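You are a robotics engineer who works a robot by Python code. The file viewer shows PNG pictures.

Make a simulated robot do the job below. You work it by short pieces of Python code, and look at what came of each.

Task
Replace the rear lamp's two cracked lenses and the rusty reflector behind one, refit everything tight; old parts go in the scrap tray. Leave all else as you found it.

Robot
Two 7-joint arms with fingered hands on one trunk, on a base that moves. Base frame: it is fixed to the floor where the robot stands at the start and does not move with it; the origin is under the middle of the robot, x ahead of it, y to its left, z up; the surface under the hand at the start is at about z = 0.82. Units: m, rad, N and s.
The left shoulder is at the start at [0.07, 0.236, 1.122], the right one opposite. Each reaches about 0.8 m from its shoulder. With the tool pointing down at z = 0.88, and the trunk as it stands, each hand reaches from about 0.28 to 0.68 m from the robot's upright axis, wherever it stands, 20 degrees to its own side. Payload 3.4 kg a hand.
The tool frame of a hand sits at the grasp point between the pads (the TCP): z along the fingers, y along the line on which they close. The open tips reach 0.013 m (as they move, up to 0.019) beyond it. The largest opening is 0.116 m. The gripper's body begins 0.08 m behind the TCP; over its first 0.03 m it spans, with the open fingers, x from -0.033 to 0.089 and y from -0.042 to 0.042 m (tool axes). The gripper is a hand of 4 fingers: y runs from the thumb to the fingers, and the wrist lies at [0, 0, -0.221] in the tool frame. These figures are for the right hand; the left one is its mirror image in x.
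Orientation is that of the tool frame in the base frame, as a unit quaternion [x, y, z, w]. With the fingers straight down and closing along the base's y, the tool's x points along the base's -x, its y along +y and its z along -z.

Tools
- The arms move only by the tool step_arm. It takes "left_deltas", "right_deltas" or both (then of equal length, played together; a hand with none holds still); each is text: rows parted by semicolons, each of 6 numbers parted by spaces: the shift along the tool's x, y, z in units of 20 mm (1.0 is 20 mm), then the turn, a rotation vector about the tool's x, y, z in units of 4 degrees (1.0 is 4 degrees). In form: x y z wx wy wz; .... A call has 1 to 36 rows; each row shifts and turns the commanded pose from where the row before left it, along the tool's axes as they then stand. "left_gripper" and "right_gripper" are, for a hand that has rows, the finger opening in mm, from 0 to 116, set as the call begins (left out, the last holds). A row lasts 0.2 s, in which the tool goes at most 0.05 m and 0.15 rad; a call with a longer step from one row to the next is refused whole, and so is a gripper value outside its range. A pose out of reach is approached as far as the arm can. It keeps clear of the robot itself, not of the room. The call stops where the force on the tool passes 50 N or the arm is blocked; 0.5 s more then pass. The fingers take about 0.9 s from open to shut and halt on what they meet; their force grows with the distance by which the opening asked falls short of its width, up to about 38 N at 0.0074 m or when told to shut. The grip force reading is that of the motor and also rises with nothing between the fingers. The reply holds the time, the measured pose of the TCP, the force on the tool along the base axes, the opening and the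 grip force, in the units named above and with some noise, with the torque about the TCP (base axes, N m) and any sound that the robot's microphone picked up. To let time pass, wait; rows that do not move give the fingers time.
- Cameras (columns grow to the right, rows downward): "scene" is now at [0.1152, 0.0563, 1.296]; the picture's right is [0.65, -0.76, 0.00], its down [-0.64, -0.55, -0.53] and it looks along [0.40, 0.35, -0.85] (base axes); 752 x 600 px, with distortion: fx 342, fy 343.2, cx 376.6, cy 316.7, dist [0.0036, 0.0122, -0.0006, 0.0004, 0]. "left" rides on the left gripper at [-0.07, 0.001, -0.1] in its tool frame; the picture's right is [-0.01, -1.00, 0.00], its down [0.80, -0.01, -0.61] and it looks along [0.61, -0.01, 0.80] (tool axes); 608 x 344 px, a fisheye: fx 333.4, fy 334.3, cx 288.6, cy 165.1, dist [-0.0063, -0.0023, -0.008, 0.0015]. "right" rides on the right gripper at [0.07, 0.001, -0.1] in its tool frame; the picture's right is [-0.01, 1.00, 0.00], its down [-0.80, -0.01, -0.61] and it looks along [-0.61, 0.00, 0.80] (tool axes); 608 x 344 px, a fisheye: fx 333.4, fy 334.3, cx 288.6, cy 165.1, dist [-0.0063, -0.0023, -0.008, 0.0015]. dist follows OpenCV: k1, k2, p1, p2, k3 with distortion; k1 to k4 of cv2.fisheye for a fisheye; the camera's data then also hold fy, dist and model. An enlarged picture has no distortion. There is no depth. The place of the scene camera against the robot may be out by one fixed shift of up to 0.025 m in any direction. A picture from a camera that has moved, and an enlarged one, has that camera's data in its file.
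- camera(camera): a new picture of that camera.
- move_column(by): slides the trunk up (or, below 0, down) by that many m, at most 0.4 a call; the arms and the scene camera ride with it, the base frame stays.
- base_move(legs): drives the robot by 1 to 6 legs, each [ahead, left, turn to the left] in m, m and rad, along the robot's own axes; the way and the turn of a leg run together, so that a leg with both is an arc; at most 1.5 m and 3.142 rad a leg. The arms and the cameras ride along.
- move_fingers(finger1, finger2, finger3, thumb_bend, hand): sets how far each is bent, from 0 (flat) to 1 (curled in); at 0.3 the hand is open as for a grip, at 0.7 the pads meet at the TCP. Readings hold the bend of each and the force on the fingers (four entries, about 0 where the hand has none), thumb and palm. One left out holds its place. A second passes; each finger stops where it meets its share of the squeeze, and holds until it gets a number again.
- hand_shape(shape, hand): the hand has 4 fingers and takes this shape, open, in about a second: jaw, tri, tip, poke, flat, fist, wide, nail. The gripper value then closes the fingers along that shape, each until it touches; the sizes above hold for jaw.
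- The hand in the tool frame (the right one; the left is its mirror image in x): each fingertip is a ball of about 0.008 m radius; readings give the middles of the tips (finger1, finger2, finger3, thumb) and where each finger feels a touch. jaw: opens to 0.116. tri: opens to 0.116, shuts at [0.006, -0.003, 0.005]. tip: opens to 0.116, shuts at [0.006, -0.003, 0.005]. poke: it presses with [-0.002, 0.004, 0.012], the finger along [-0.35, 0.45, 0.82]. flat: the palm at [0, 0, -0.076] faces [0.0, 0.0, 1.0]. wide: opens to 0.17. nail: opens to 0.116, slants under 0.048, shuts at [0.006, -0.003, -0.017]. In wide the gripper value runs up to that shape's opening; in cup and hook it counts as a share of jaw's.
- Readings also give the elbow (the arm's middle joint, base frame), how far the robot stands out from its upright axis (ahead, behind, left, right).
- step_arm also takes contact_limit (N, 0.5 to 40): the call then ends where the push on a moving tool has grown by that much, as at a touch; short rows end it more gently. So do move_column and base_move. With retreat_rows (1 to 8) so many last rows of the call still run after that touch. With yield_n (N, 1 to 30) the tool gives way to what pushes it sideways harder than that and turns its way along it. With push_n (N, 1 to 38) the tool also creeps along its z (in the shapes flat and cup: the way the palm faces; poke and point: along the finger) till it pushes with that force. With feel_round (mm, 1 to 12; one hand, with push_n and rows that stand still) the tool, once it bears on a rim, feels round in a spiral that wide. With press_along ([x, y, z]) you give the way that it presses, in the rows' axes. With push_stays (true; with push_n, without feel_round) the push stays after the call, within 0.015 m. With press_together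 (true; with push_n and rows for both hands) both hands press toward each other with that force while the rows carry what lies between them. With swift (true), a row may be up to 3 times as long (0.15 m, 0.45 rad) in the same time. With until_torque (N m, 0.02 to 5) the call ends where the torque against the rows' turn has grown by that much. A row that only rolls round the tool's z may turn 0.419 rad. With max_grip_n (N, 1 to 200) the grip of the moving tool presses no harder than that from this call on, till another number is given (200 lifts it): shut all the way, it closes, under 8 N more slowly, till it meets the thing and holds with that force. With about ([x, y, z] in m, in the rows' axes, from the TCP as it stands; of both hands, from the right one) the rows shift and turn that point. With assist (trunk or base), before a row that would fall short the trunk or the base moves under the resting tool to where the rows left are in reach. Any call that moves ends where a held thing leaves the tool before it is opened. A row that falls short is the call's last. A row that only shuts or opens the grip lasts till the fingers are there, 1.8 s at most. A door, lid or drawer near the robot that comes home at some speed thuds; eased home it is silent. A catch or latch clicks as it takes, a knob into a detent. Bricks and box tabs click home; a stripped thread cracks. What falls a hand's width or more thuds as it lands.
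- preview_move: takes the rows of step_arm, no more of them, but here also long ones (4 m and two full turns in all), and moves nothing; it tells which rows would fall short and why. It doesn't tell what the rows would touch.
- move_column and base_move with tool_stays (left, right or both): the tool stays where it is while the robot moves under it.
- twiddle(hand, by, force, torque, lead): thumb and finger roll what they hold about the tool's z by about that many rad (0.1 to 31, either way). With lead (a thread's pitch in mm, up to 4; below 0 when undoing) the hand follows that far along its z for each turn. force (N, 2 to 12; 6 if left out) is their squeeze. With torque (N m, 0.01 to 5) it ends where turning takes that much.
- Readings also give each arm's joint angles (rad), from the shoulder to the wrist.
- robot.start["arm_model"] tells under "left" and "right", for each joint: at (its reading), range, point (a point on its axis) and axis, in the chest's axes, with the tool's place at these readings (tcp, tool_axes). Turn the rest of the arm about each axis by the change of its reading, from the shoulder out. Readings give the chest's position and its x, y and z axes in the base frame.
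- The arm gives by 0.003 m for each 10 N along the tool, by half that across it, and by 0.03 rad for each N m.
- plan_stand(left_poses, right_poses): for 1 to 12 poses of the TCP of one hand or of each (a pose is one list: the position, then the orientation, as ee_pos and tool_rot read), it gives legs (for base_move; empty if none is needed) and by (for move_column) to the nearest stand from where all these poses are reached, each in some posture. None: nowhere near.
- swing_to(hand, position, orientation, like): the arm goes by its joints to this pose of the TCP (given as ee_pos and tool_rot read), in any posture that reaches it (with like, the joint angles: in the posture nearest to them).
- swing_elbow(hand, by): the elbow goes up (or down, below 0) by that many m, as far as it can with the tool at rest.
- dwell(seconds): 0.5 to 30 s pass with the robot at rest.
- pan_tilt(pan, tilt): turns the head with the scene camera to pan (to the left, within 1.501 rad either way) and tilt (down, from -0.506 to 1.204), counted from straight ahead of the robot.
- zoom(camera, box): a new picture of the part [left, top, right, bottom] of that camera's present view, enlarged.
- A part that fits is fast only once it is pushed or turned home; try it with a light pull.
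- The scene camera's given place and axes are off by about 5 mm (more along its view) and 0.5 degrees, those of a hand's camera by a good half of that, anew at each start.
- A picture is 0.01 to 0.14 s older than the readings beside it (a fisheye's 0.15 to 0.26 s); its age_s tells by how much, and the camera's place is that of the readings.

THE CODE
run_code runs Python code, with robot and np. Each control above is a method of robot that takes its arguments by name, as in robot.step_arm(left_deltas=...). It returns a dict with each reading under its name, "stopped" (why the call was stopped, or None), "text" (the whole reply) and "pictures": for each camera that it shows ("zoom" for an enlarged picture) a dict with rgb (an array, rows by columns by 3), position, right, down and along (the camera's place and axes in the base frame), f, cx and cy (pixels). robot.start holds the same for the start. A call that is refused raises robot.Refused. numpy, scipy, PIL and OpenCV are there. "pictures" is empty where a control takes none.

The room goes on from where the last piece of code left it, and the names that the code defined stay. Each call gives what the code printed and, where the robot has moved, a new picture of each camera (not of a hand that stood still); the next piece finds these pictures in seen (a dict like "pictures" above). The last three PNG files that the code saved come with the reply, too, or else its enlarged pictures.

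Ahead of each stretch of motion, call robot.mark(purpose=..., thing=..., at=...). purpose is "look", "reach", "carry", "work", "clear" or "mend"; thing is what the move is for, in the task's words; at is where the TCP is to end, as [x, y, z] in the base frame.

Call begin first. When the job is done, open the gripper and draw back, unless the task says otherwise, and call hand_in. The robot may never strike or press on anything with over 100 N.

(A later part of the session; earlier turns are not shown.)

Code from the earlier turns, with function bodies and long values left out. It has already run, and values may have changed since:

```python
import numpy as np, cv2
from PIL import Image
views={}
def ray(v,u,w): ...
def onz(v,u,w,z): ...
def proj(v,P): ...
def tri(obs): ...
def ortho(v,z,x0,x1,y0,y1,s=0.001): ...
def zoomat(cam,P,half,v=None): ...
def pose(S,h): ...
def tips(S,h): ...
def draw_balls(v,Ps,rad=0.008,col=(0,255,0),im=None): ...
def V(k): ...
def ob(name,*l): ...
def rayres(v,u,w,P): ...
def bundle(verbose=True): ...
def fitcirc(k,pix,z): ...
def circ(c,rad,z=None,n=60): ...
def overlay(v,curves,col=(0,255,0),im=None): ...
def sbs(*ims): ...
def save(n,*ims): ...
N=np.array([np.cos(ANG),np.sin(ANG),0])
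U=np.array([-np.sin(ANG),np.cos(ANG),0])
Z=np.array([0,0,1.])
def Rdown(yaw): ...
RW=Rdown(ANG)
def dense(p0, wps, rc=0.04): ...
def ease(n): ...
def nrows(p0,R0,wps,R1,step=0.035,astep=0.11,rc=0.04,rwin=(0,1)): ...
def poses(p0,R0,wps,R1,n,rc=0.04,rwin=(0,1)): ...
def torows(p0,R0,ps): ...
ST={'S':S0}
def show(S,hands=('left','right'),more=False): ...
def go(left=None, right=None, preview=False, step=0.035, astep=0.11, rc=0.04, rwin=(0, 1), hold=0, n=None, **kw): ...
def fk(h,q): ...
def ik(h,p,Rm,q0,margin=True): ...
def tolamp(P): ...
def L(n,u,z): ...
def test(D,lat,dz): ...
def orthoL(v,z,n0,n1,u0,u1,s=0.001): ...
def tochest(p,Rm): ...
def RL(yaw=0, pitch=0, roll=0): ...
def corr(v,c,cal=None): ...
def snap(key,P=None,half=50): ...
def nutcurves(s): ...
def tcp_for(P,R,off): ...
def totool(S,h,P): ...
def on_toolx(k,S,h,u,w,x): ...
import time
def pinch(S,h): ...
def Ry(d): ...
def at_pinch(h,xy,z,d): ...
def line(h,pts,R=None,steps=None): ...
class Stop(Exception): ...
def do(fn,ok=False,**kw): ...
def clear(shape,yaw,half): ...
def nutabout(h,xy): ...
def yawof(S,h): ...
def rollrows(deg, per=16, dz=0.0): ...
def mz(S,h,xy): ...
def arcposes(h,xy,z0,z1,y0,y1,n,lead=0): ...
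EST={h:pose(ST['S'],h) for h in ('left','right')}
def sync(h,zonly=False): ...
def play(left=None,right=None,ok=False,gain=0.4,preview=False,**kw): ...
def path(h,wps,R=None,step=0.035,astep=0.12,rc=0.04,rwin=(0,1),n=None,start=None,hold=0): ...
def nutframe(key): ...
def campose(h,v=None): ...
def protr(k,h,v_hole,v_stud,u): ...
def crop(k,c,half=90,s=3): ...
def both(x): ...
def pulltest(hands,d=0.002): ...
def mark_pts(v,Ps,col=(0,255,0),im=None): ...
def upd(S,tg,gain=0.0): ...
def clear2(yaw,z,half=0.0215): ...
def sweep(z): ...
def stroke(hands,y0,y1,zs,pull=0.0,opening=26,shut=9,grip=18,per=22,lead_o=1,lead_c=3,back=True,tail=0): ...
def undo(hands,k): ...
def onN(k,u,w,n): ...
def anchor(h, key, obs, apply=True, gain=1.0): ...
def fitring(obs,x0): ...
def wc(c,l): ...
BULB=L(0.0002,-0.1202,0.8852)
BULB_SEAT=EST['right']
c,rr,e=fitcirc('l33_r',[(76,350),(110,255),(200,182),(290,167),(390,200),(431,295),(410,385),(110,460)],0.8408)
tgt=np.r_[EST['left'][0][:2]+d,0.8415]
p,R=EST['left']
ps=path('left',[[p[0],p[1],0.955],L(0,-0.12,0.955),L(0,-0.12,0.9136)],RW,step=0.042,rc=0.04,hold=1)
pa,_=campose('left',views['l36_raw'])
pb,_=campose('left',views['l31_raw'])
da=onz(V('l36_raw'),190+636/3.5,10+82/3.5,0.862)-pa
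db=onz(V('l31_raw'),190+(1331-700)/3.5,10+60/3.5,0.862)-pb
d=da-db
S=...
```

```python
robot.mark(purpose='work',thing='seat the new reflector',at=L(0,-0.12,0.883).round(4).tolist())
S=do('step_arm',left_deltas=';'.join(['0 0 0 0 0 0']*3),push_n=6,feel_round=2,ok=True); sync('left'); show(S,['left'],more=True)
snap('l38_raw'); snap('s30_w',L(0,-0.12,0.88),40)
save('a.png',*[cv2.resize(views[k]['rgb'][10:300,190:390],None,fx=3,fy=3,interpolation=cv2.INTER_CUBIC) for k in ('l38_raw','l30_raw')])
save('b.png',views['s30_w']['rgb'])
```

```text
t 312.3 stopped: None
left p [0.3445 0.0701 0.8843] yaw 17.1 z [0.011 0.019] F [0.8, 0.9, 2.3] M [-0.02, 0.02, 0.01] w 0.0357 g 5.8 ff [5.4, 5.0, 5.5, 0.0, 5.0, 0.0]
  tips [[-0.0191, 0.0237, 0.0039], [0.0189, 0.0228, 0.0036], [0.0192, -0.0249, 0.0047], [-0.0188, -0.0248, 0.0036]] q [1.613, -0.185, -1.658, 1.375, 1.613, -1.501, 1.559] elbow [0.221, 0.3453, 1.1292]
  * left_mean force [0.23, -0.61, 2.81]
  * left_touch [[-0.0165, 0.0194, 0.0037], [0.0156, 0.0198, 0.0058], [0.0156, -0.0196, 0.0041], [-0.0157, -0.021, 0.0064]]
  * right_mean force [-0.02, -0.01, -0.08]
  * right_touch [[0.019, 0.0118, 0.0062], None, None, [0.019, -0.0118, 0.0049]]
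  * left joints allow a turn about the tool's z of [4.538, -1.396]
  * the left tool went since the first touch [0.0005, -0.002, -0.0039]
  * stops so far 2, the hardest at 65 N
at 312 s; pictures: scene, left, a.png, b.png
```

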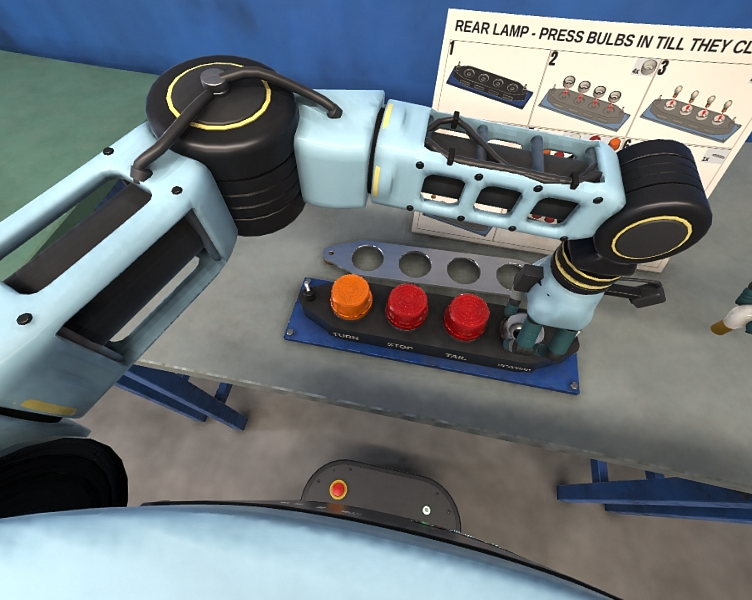

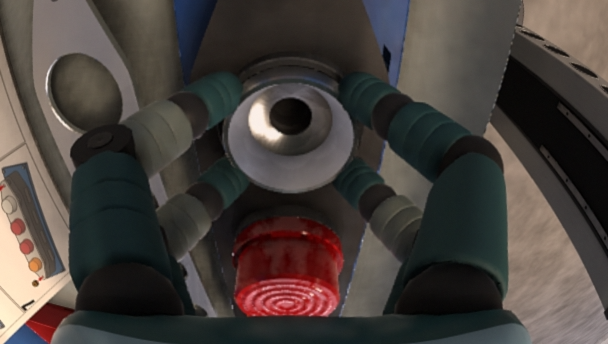

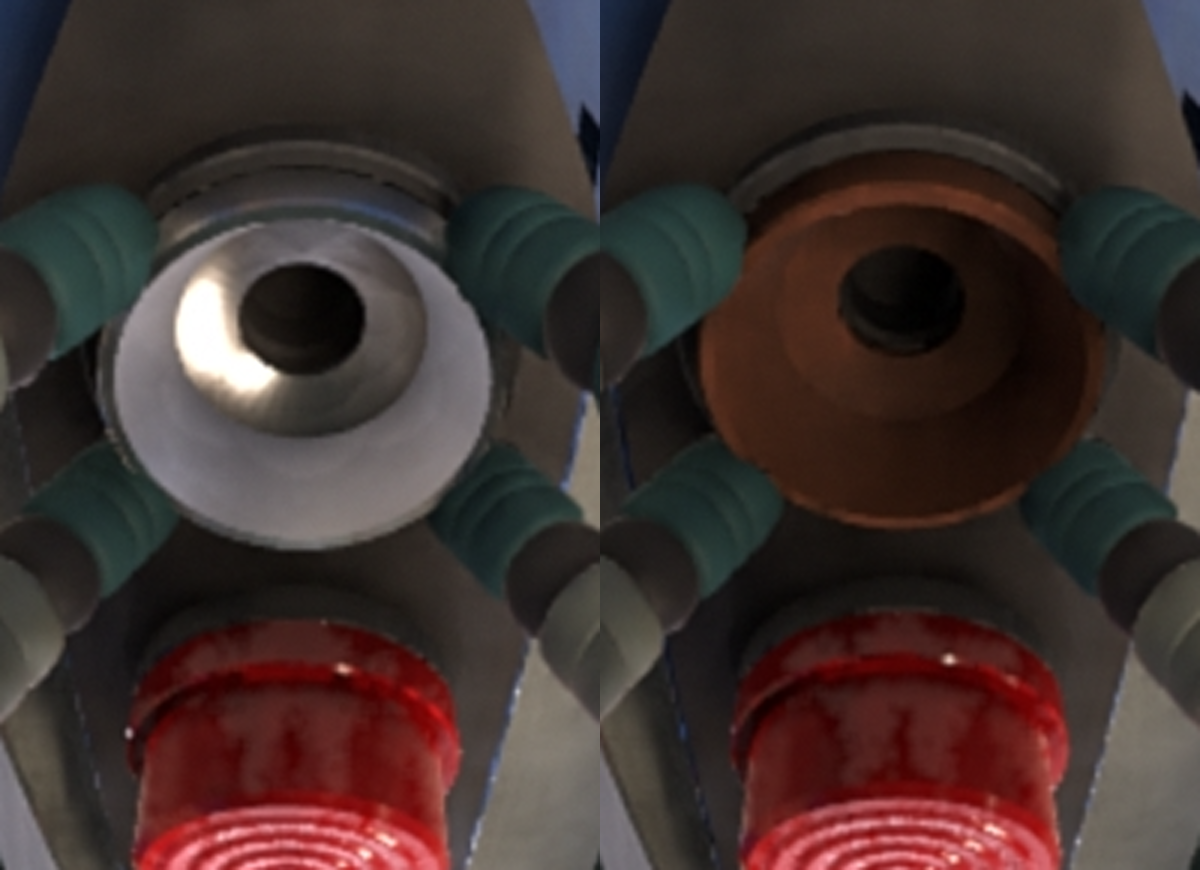

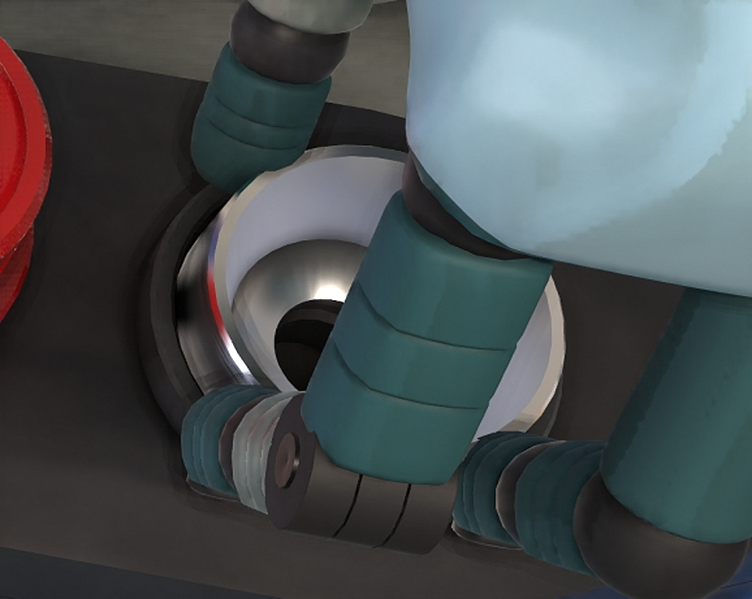

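```python
show(ST['S'])
print(EST)
```

```text
t 312.3 stopped: None
left p [0.3445 0.0701 0.8843] yaw 17.1 z [0.011 0.019] F [0.8, 0.9, 2.3] M [-0.02, 0.02, 0.01] w 0.0357 g 5.8 ff [5.4, 5.0, 5.5, 0.0, 5.0, 0.0]
right p [ 0.4413 -0.1517  0.9566] yaw 17.0 z [0.008 0.001] F [-0.1, 0.4, -0.5] M [0.04, -0.03, 0.03] w 0.0166 g 9.8 ff [8.8, 0.0, 0.1, 0.1, 8.7, 0.0]
  * left_mean force [0.23, -0.61, 2.81]
  * left_touch [[-0.0165, 0.0194, 0.0037], [0.0156, 0.0198, 0.0058], [0.0156, -0.0196, 0.0041], [-0.0157, -0.021, 0.0064]]
  * right_mean force [-0.02, -0.01, -0.08]
  * right_touch [[0.019, 0.0118, 0.0062], None, None, [0.019, -0.0118, 0.0049]]
  * left joints allow a turn about the tool's z of [4.538, -1.396]
  * the left tool went since the first touch [0.0005, -0.002, -0.0039]
  * stops so far 2, the hardest at 65 N
{'left': (array([0.3444, 0.07  , 0.8836]), Rotation.from_matrix(array([[-0.295 ,  0.9554,  0.0114],
                            [ 0.9554,  0.2948,  0.0189],
                            [ 0.0147,  0.0165, -0.9998]]))), 'right': (array([ 0.4426, -0.1509,  0.9555]), Rotation.from_matrix(array([[-0.2917,  0.9565,  0.003 ],
                            [ 0.9565,  0.2917,  0.0008],
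                            [-0.0001,  0.0031, -1.    ]])))}
at 312 s; pictures: none, as the robot has not moved
```

```python
PR=L(0,-0.12,0.878)
v=snap('s40',PR,45); v2=snap('l40')
im=overlay(v,[circ(L(0,-0.12,0.88),0.025),circ(L(0,-0.12,0.873),0.0295)])
save('a.png',v['rgb'],im)
Image.fromarray(v2['rgb']).resize((1216,688),Image.LANCZOS).save('b.png')
print([k for k in views.keys()])
print(tolamp(EST['left'][0]))
```

```text
['s0', 'l0', 'r0', 's1', 's1_zoom_sheet', 's1_zoom_lampR', 's1_zoom_lampL', 's2', 's2_z1', 'l0_z1', 'r0_z1', 's2_z2', 'l0_z2', 's3', 's3_nL', 's3_mid', 's3_nR', 'l0_nL', 'l0_red', 'l0_amb', 's3_tl', 's3_tr', 'l0_t1', 'l0_t2', 'r0_t1', 'r0_t2', 's3_amb', 's4', 'r1', 'l1', 'r1_z1', 'r1_z2', 's4_z1', 's5', 's6', 's6_z', 'r1_big', 'l1_big', 'l2_big', 'l2', 'r2', 's7', 'l2_w', 'l2_w2', 'r2_nut', 's7_base', 'r2_big', 's7_nR', 's7_nL', 'l3_nut', 'l4_nut', 'r4_nut', 's8_l', 's8_r', 'r4', 'l4', 'l5_nut', 'r5_nut', 'r6_nut', 's9_r', 's9_l', 'l6_nut', 'l6_w', 'r6_w', 's9_rt', 'l7_w', 's10_l', 'l8', 's11_l', 's11_l2', 'l8_f', 'l8_f2', 'l9_w', 'l10_a', 'l10_b', 'l11', 'r11', 'l12', 'r12', 'l13', 'r13', 'l14', 'r14', 'l15', 'r15', 'l16', 'r16', 's12_mid', 's12_l', 'l16_w', 'l17', 'r17', 'l18', 'r18', 'l18_raw', 'r18_raw', 's13_l', 's13_r', 'r19', 's13_nl', 's13_nr', 'r19_nr', 'r20', 'r21', 's14_mid', 'r21_a', 'r21_b', 'r22_held', 's15_l', 's15_r', 's16_l', 's16_r', 's17_l', 's17_m', 's17_r', 's17_bl', 's17_br', 'l20_a', 'l21_raw', 'l22_held', 's18_a', 'l23_w', 's19_w', 's19_a', 's19_amb', 's19_ref', 'l24_a', 'r24_b', 'l24_ref', 'l25_raw', 'l25_st', 's20_a', 'l26_raw', 'r25_b', 's21_a', 's21_w', 'l27_ref', 'r26_b', 'r26_raw', 'r27_b', 's22_w', 'r28_b', 's23_w', 'r28_raw', 'l28_r', 'l29_raw', 'l30_r', 'l30_raw', 'l31_raw', 's24_w', 's25_w', 'l32_r', 's26_tray',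 'l32_raw', 'l33_r', 's27_r', 's27_r2', 'l34_raw', 'l35_raw', 'l36_raw', 's28_w', 'l37_raw', 's29_w', 'l38_raw', 's30_w', 's40', 'l40']
[ 0.0005 -0.1205  0.8836]
at 312 s; pictures: a.png, b.png
```

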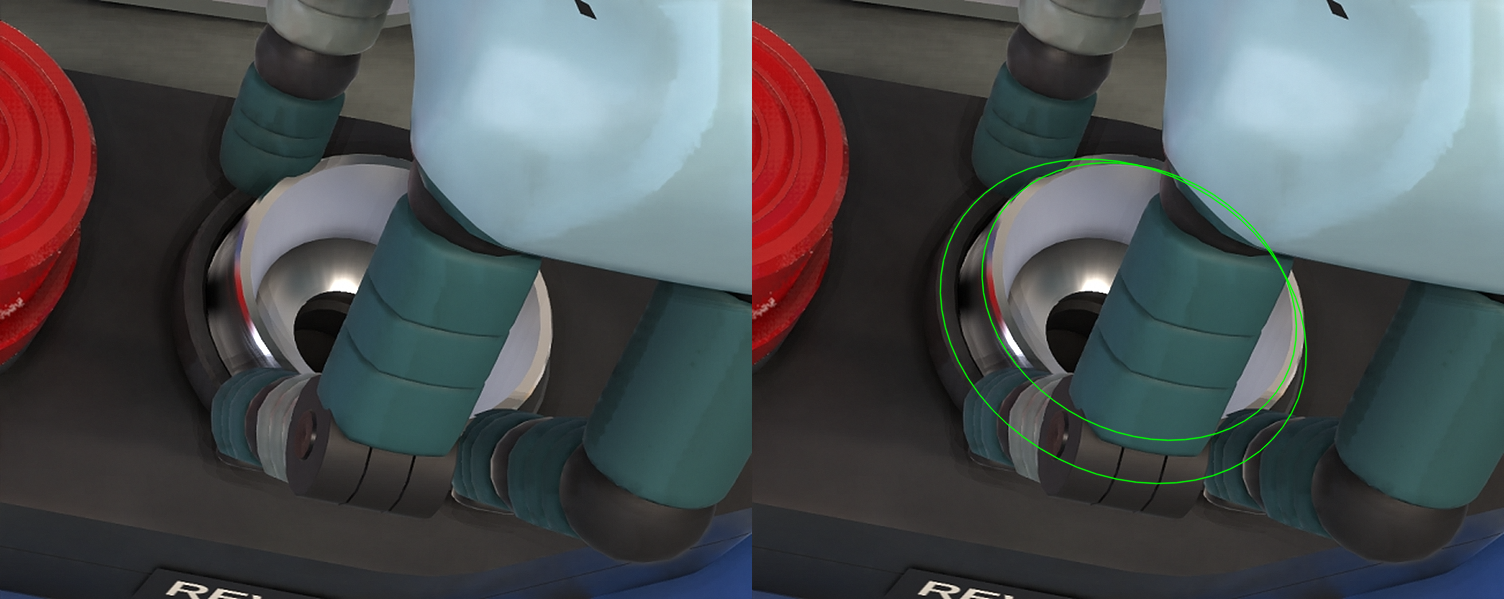

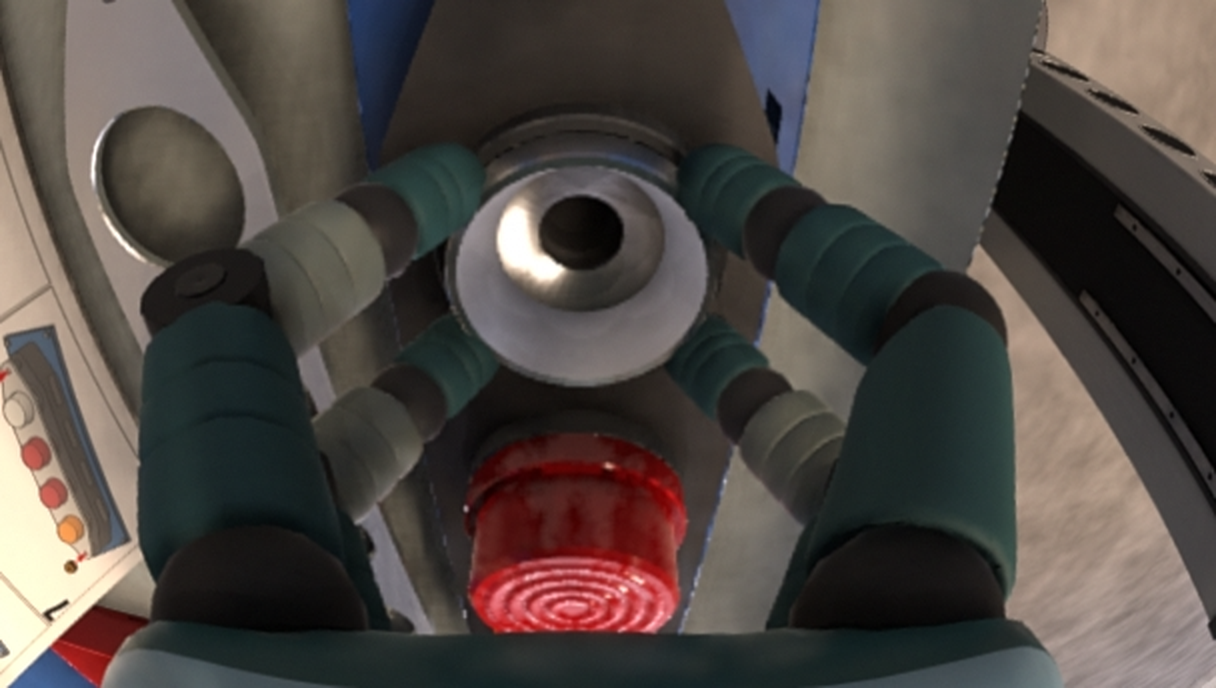

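```python
p,R=EST['left']
robot.mark(purpose='clear',thing='new reflector',at=list(p+Z*0.04))
ps=[(p+Z*0.0007,R),(p+Z*0.001,R),(p+Z*0.001,R)]
ps+=path('left',[p+Z*0.04],RW,start=(p+Z*0.001,R),step=0.015)
S=play(left=ps,left_gripper=50)
show(S,('left',))
print(S['text'][-400:])
v=snap('s41',PR,45); v2=snap('l41',L(0,-0.12,0.878),70)
im=overlay(v,[circ(L(0,-0.12,0.88),0.025),circ(L(0,-0.12,0.873),0.0295)])
save('a.png',v['rgb'],im)
save('b.png',v2['rgb'],views['l28_r']['rgb'])
save('c.png',views['s23_w']['rgb'],views['s19_w']['rgb'])
```

```text
t 315.0 stopped: None
left p [0.3441 0.0691 0.9248] yaw 16.8 z [-0.001  0.006] F [-0.7, 0.1, 0.9] M [0.01, 0.02, 0.01] w 0.0501 g 0.2 ff [0.0, 0.1, 0.0, 0.1, 0.0, 0.0]
  * right_touch [[0.0189, 0.012, 0.0059], None, None, [0.0199, -0.0106, 0.0051]]
  * left joints allow a turn about the tool's z of [4.538, -1.396]
  * stops so far 2, the hardest at 65 N
, 1.1217]
left joints allow a turn about the tool's z of: [4.538, -1.396]
trunk travel left (down, up): [-0.627, 0.313]
robot x, y, heading: [-0.0512, 0.1, 0.296]
stands out: [0.456, 0.263, 0.296, 0.57]
chest position: [-0.051, 0.0955, 1.1213]
chest axes: [[0.9562, 0.2928, -0.0012], [-0.2928, 0.9562, 0.001], [0.0014, -0.0006, 1.0]]
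head pan, tilt: [0.202, 1.08]
stops so far: 2, the hardest at 65 N
at 315 s; pictures: scene, left, a.png, b.png, c.png
```

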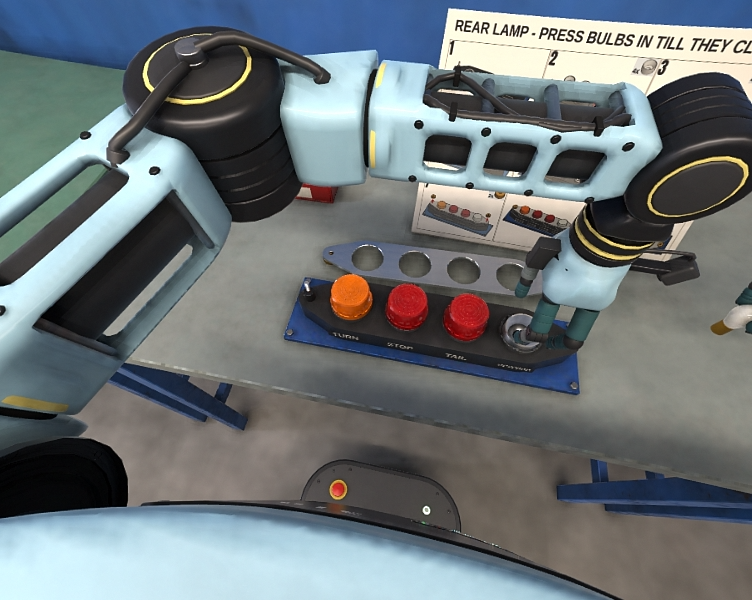

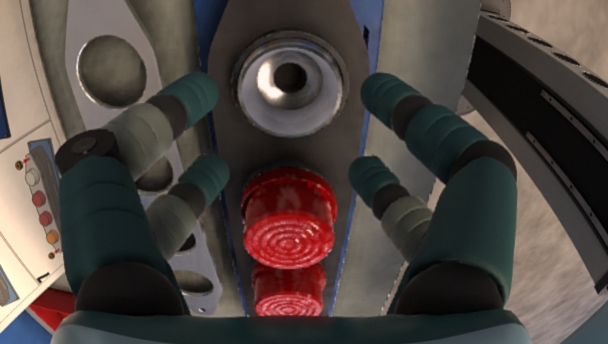

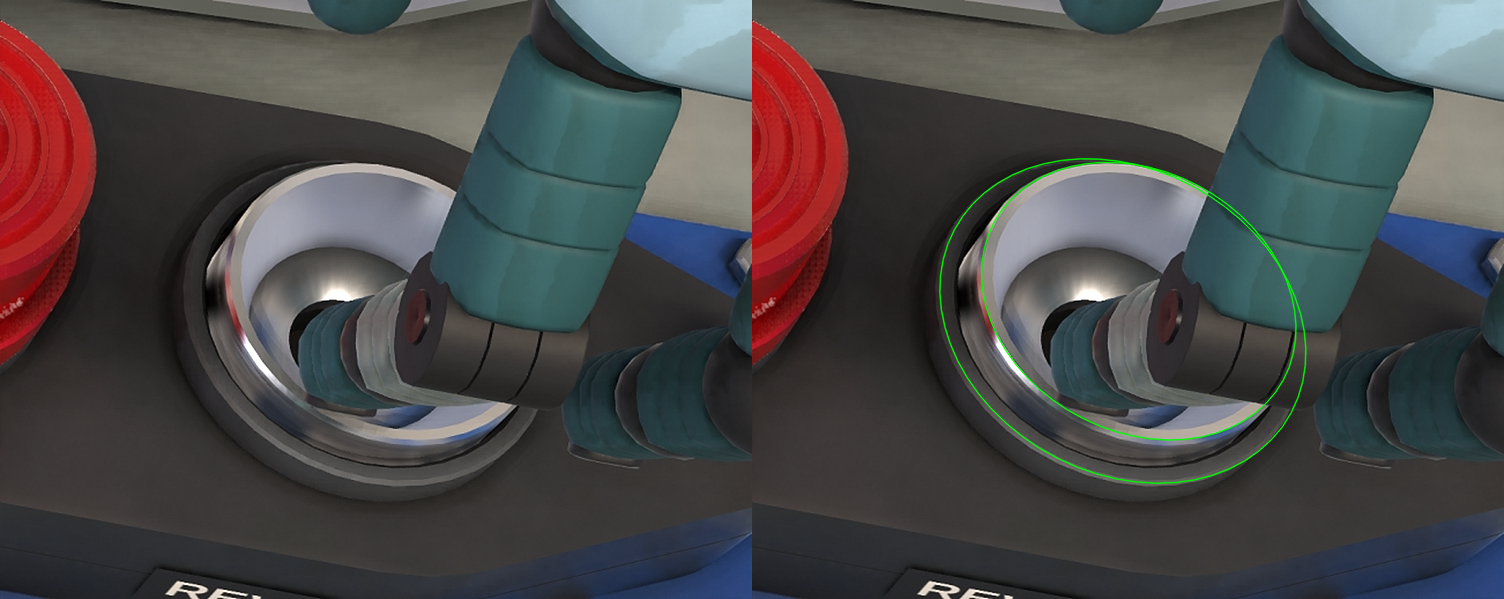

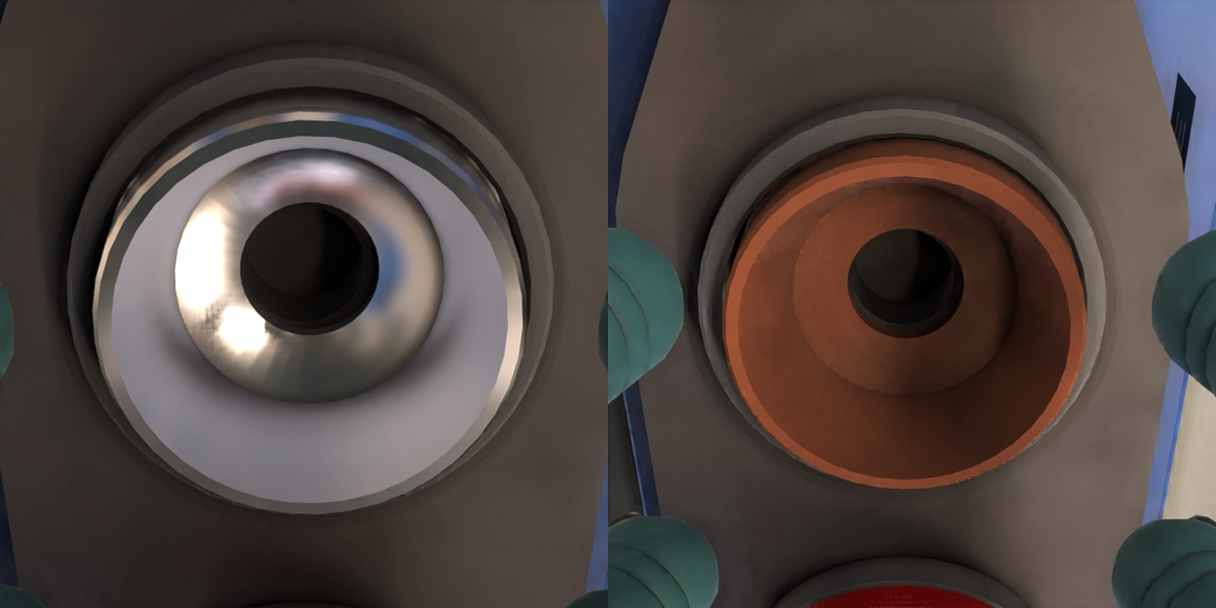

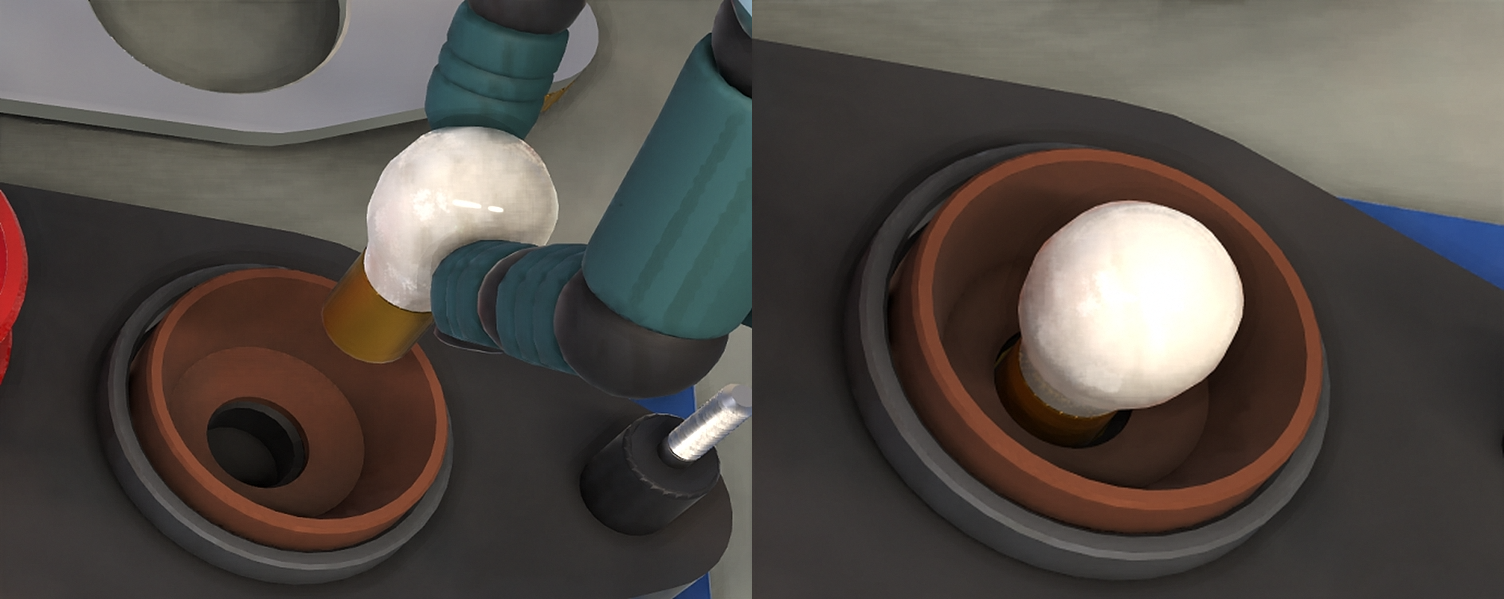

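```python
cs=[circ(L(0,-0.12,0.88),0.025),circ(L(0,-0.12,0.873),0.0295)]
save('a.png',overlay(V('s19_w'),cs),overlay(V('s23_w'),cs))
save('b.png',overlay(V('l41'),cs),overlay(V('l28_r'),cs))
print(campose('left',views['l41'])[0],campose('left',views['l28_r'])[0])
save('c.png',views['r28_raw']['rgb'],views['r26_raw']['rgb'])
print(BULB_SEAT, tolamp(BULB_SEAT[0]), tolamp(EST['right'][0]))
```

```text
[0.343  0.0693 0.9248] [0.3428 0.0681 0.9167]
(array([0.3496, 0.052 , 0.8942]), Rotation.from_matrix(array([[-0.2913,  0.9566, -0.0006],
                            [ 0.9566,  0.2913,  0.0005],
                            [ 0.0006, -0.0005, -1.    ]]))) [ 0.0003 -0.1392  0.8942] [ 0.0302 -0.3604  0.9555]
at 315 s; pictures: a.png, b.png, c.png
```

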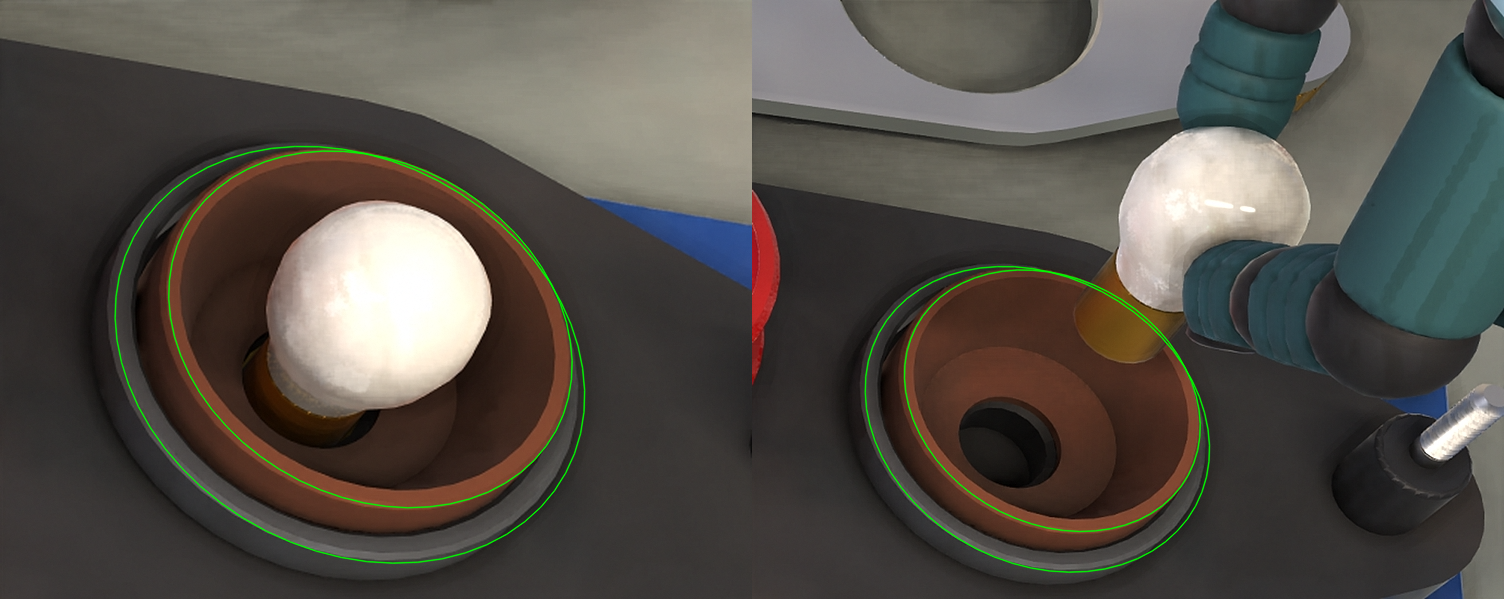

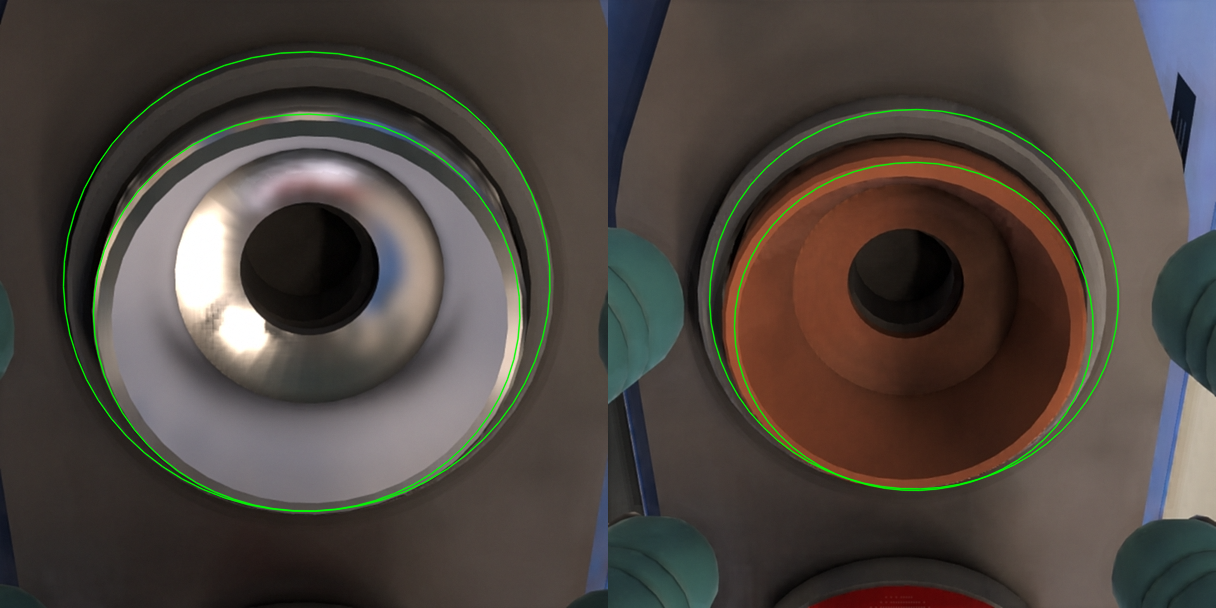

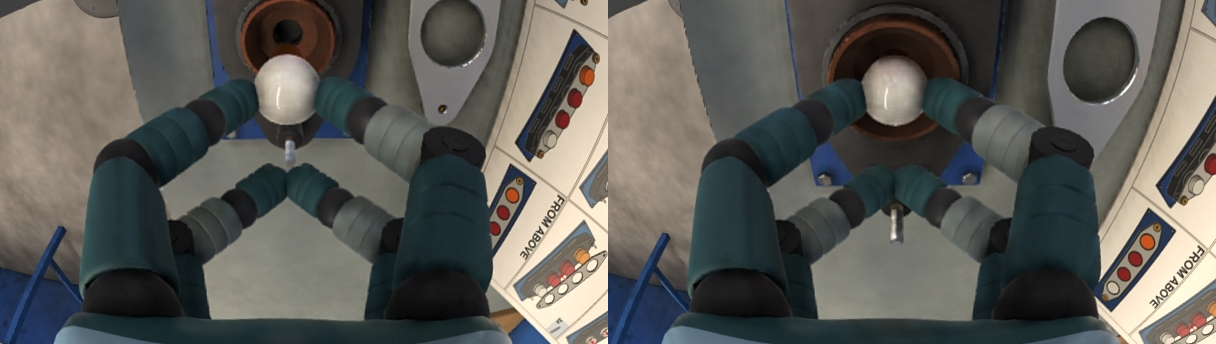

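```python
LPARK=L(-0.04,0.30,0.98)
pl=path('left',[L(0,-0.11,0.965),LPARK],RW,step=0.04,rc=0.03)
pr=path('right',[BULB_SEAT[0]+Z*0.06],BULB_SEAT[1],step=0.025)
pr=[EST['right']]*3+pr
print(len(pl),len(pr))
play(left=pl,right=pr,preview=True)
n=max(len(pl),len(pr))
for i in range(n): print(i,tolamp(pl[min(i,len(pl)-1)][0]),tolamp(pr[min(i,len(pr)-1)][0]))
```

```text
14 15
15 every row is in reach
0 [ 0.0002 -0.1182  0.934 ] [ 0.0302 -0.3604  0.9555]
1 [-0.0002 -0.1097  0.9553] [ 0.0302 -0.3604  0.9555]
2 [-0.0033 -0.0765  0.9662] [ 0.0302 -0.3604  0.9555]
3 [-0.007  -0.0381  0.9676] [ 0.0294 -0.3542  0.9554]
4 [-0.0108  0.0003  0.969 ] [ 0.0275 -0.3404  0.9554]
5 [-0.0145  0.0387  0.9704] [ 0.0246 -0.3189  0.9552]
6 [-0.0183  0.0772  0.9718] [ 0.0215 -0.2959  0.9551]
7 [-0.022   0.1156  0.9733] [ 0.0183 -0.2728  0.955 ]
8 [-0.0258  0.154   0.9747] [ 0.0152 -0.2498  0.9549]
9 [-0.0295  0.1924  0.9761] [ 0.0121 -0.2268  0.9547]
10 [-0.0333  0.2308  0.9775] [ 0.009  -0.2037  0.9546]
11 [-0.0368  0.2667  0.9788] [ 0.0059 -0.1807  0.9545]
12 [-0.039   0.2898  0.9796] [ 0.003  -0.1592  0.9544]
13 [-0.04  0.3   0.98] [ 0.0011 -0.1454  0.9543]
14 [-0.04  0.3   0.98] [ 0.0003 -0.1392  0.9542]
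at 315 s; pictures: scene
```

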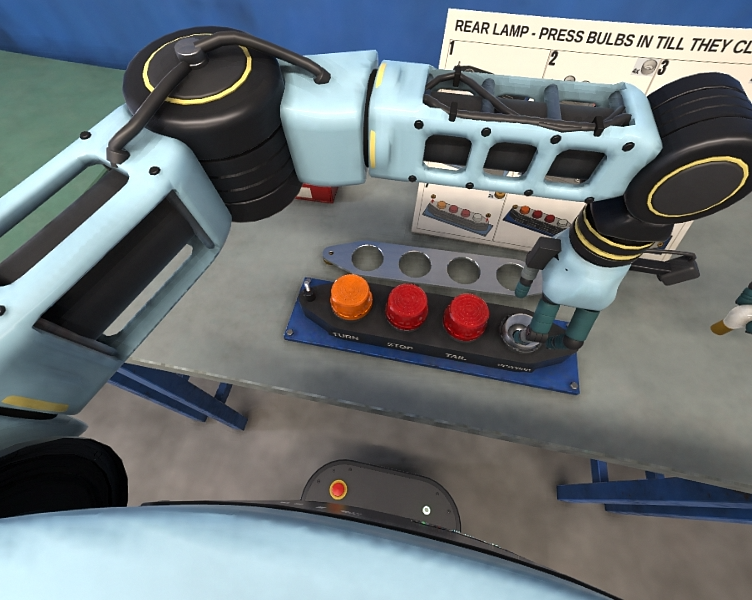

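```python
pr=[EST['right']]*3+path('right',[L(0.008,-0.21,0.968),BULB_SEAT[0]+Z*0.06],BULB_SEAT[1],step=0.025,rc=0.04)
robot.mark(purpose='carry',thing='bulb',at=list(BULB_SEAT[0]))
S=play(left=pl,right=pr)
show(S)
v=snap('r41_raw'); vb=snap('r41_b',BULB+Z*0.03,70); vs=snap('s42_w',L(0,-0.13,0.90),55)
save('a.png',views['r41_raw']['rgb'],views['r28_raw']['rgb'])
save('b.png',vb['rgb'],views['r28_b']['rgb'])
save('c.png',vs['rgb'],views['s23_w']['rgb'])
```

```text
t 319.5 stopped: None
left p [0.1851 0.463  0.9802] yaw 16.7 z [-0.006 -0.001] F [0.9, 0.0, 0.5] M [0.0, -0.02, 0.02] w 0.0501 g 0.1 ff [0.0, 0.1, 0.0, 0.0, 0.0, 0.0]
right p [0.3488 0.0515 0.9547] yaw 17.2 z [ 0.009 -0.002] F [0.0, -1.2, -0.3] M [-0.02, 0.03, 0.01] w 0.0166 g 10.1 ff [8.5, 0.0, 0.0, 0.0, 8.4, 0.1]
  * right_touch [[0.0187, 0.0123, 0.0067], None, None, [0.0193, -0.0111, 0.0046]]
  * left joints allow a turn about the tool's z of [3.84, -1.92]
  * right joints allow a turn about the tool's z of [1.745, -4.189]
  * stops so far 2, the hardest at 65 N
at 320 s; pictures: scene, right, left, a.png, b.png, c.png
```

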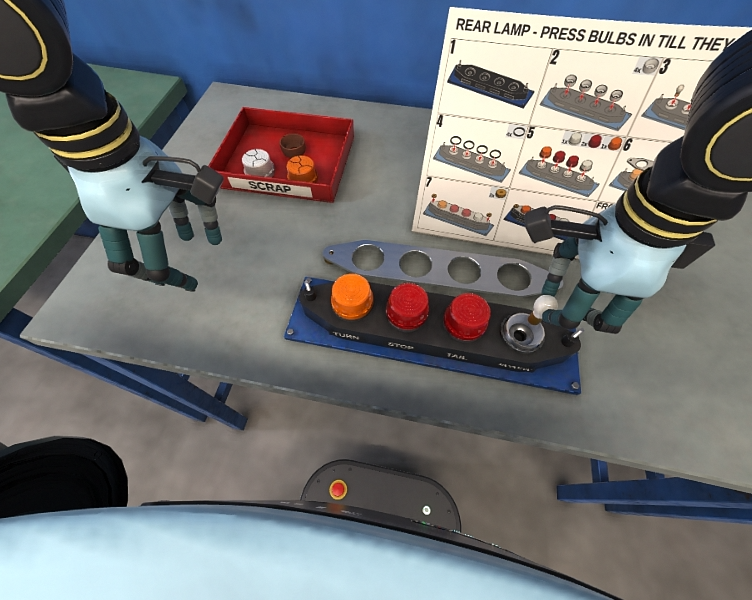

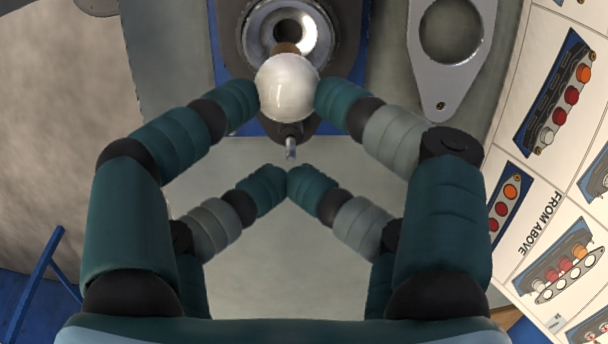

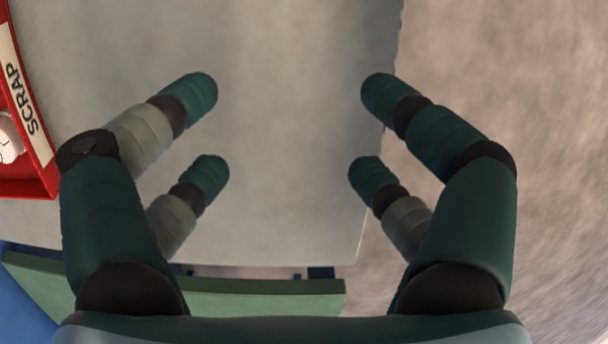

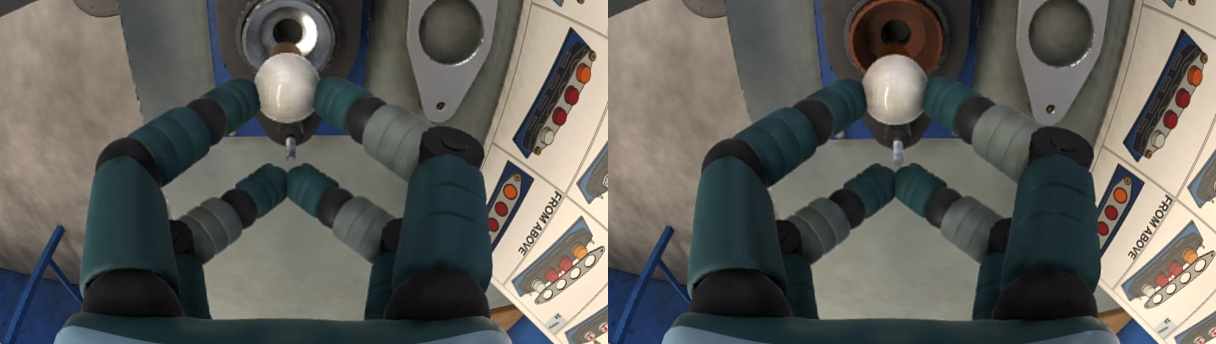

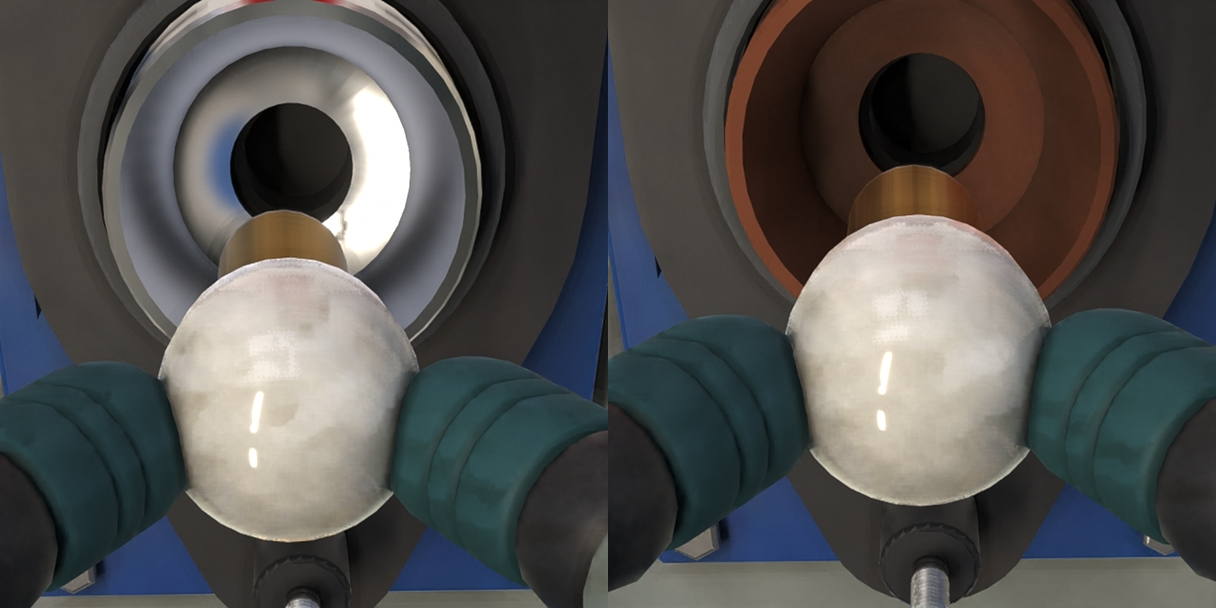

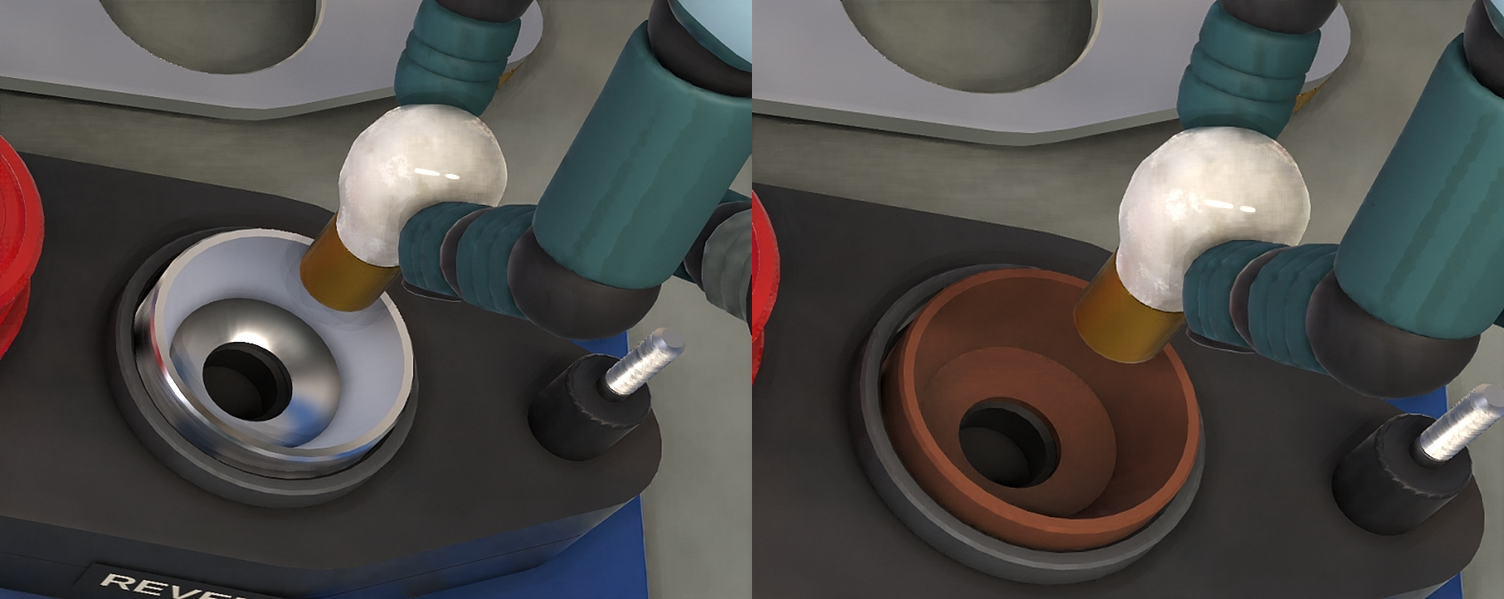

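```python
S=play(right=path('right',[BULB_SEAT[0]+Z*0.019],BULB_SEAT[1],step=0.012,hold=1))
show(S,('right',))
v=snap('r42_raw'); vb=snap('r42_b',BULB+Z*0.005,70); vs=snap('s43_w',L(0,-0.125,0.885),40)
save('a.png',views['r42_raw']['rgb'],views['r26_raw']['rgb'])
save('b.png',vb['rgb'],views['r27_b']['rgb'])
save('c.png',vs['rgb'],views['s22_w']['rgb'])
```

```text
t 321.4 stopped: None
right p [0.3491 0.0523 0.9144] yaw 17.0 z [ 0.009 -0.002] F [-0.9, 0.3, -0.3] M [-0.02, -0.01, 0.02] w 0.0167 g 10.0 ff [8.7, 0.1, 0.1, 0.1, 8.8, 0.0]
  * right_touch [[0.0197, 0.0116, 0.005], None, None, [0.0187, -0.011, 0.0047]]
  * right joints allow a turn about the tool's z of [1.745, -4.189]
  * stops so far 2, the hardest at 65 N
at 321 s; pictures: scene, right, a.png, b.png, c.png
```

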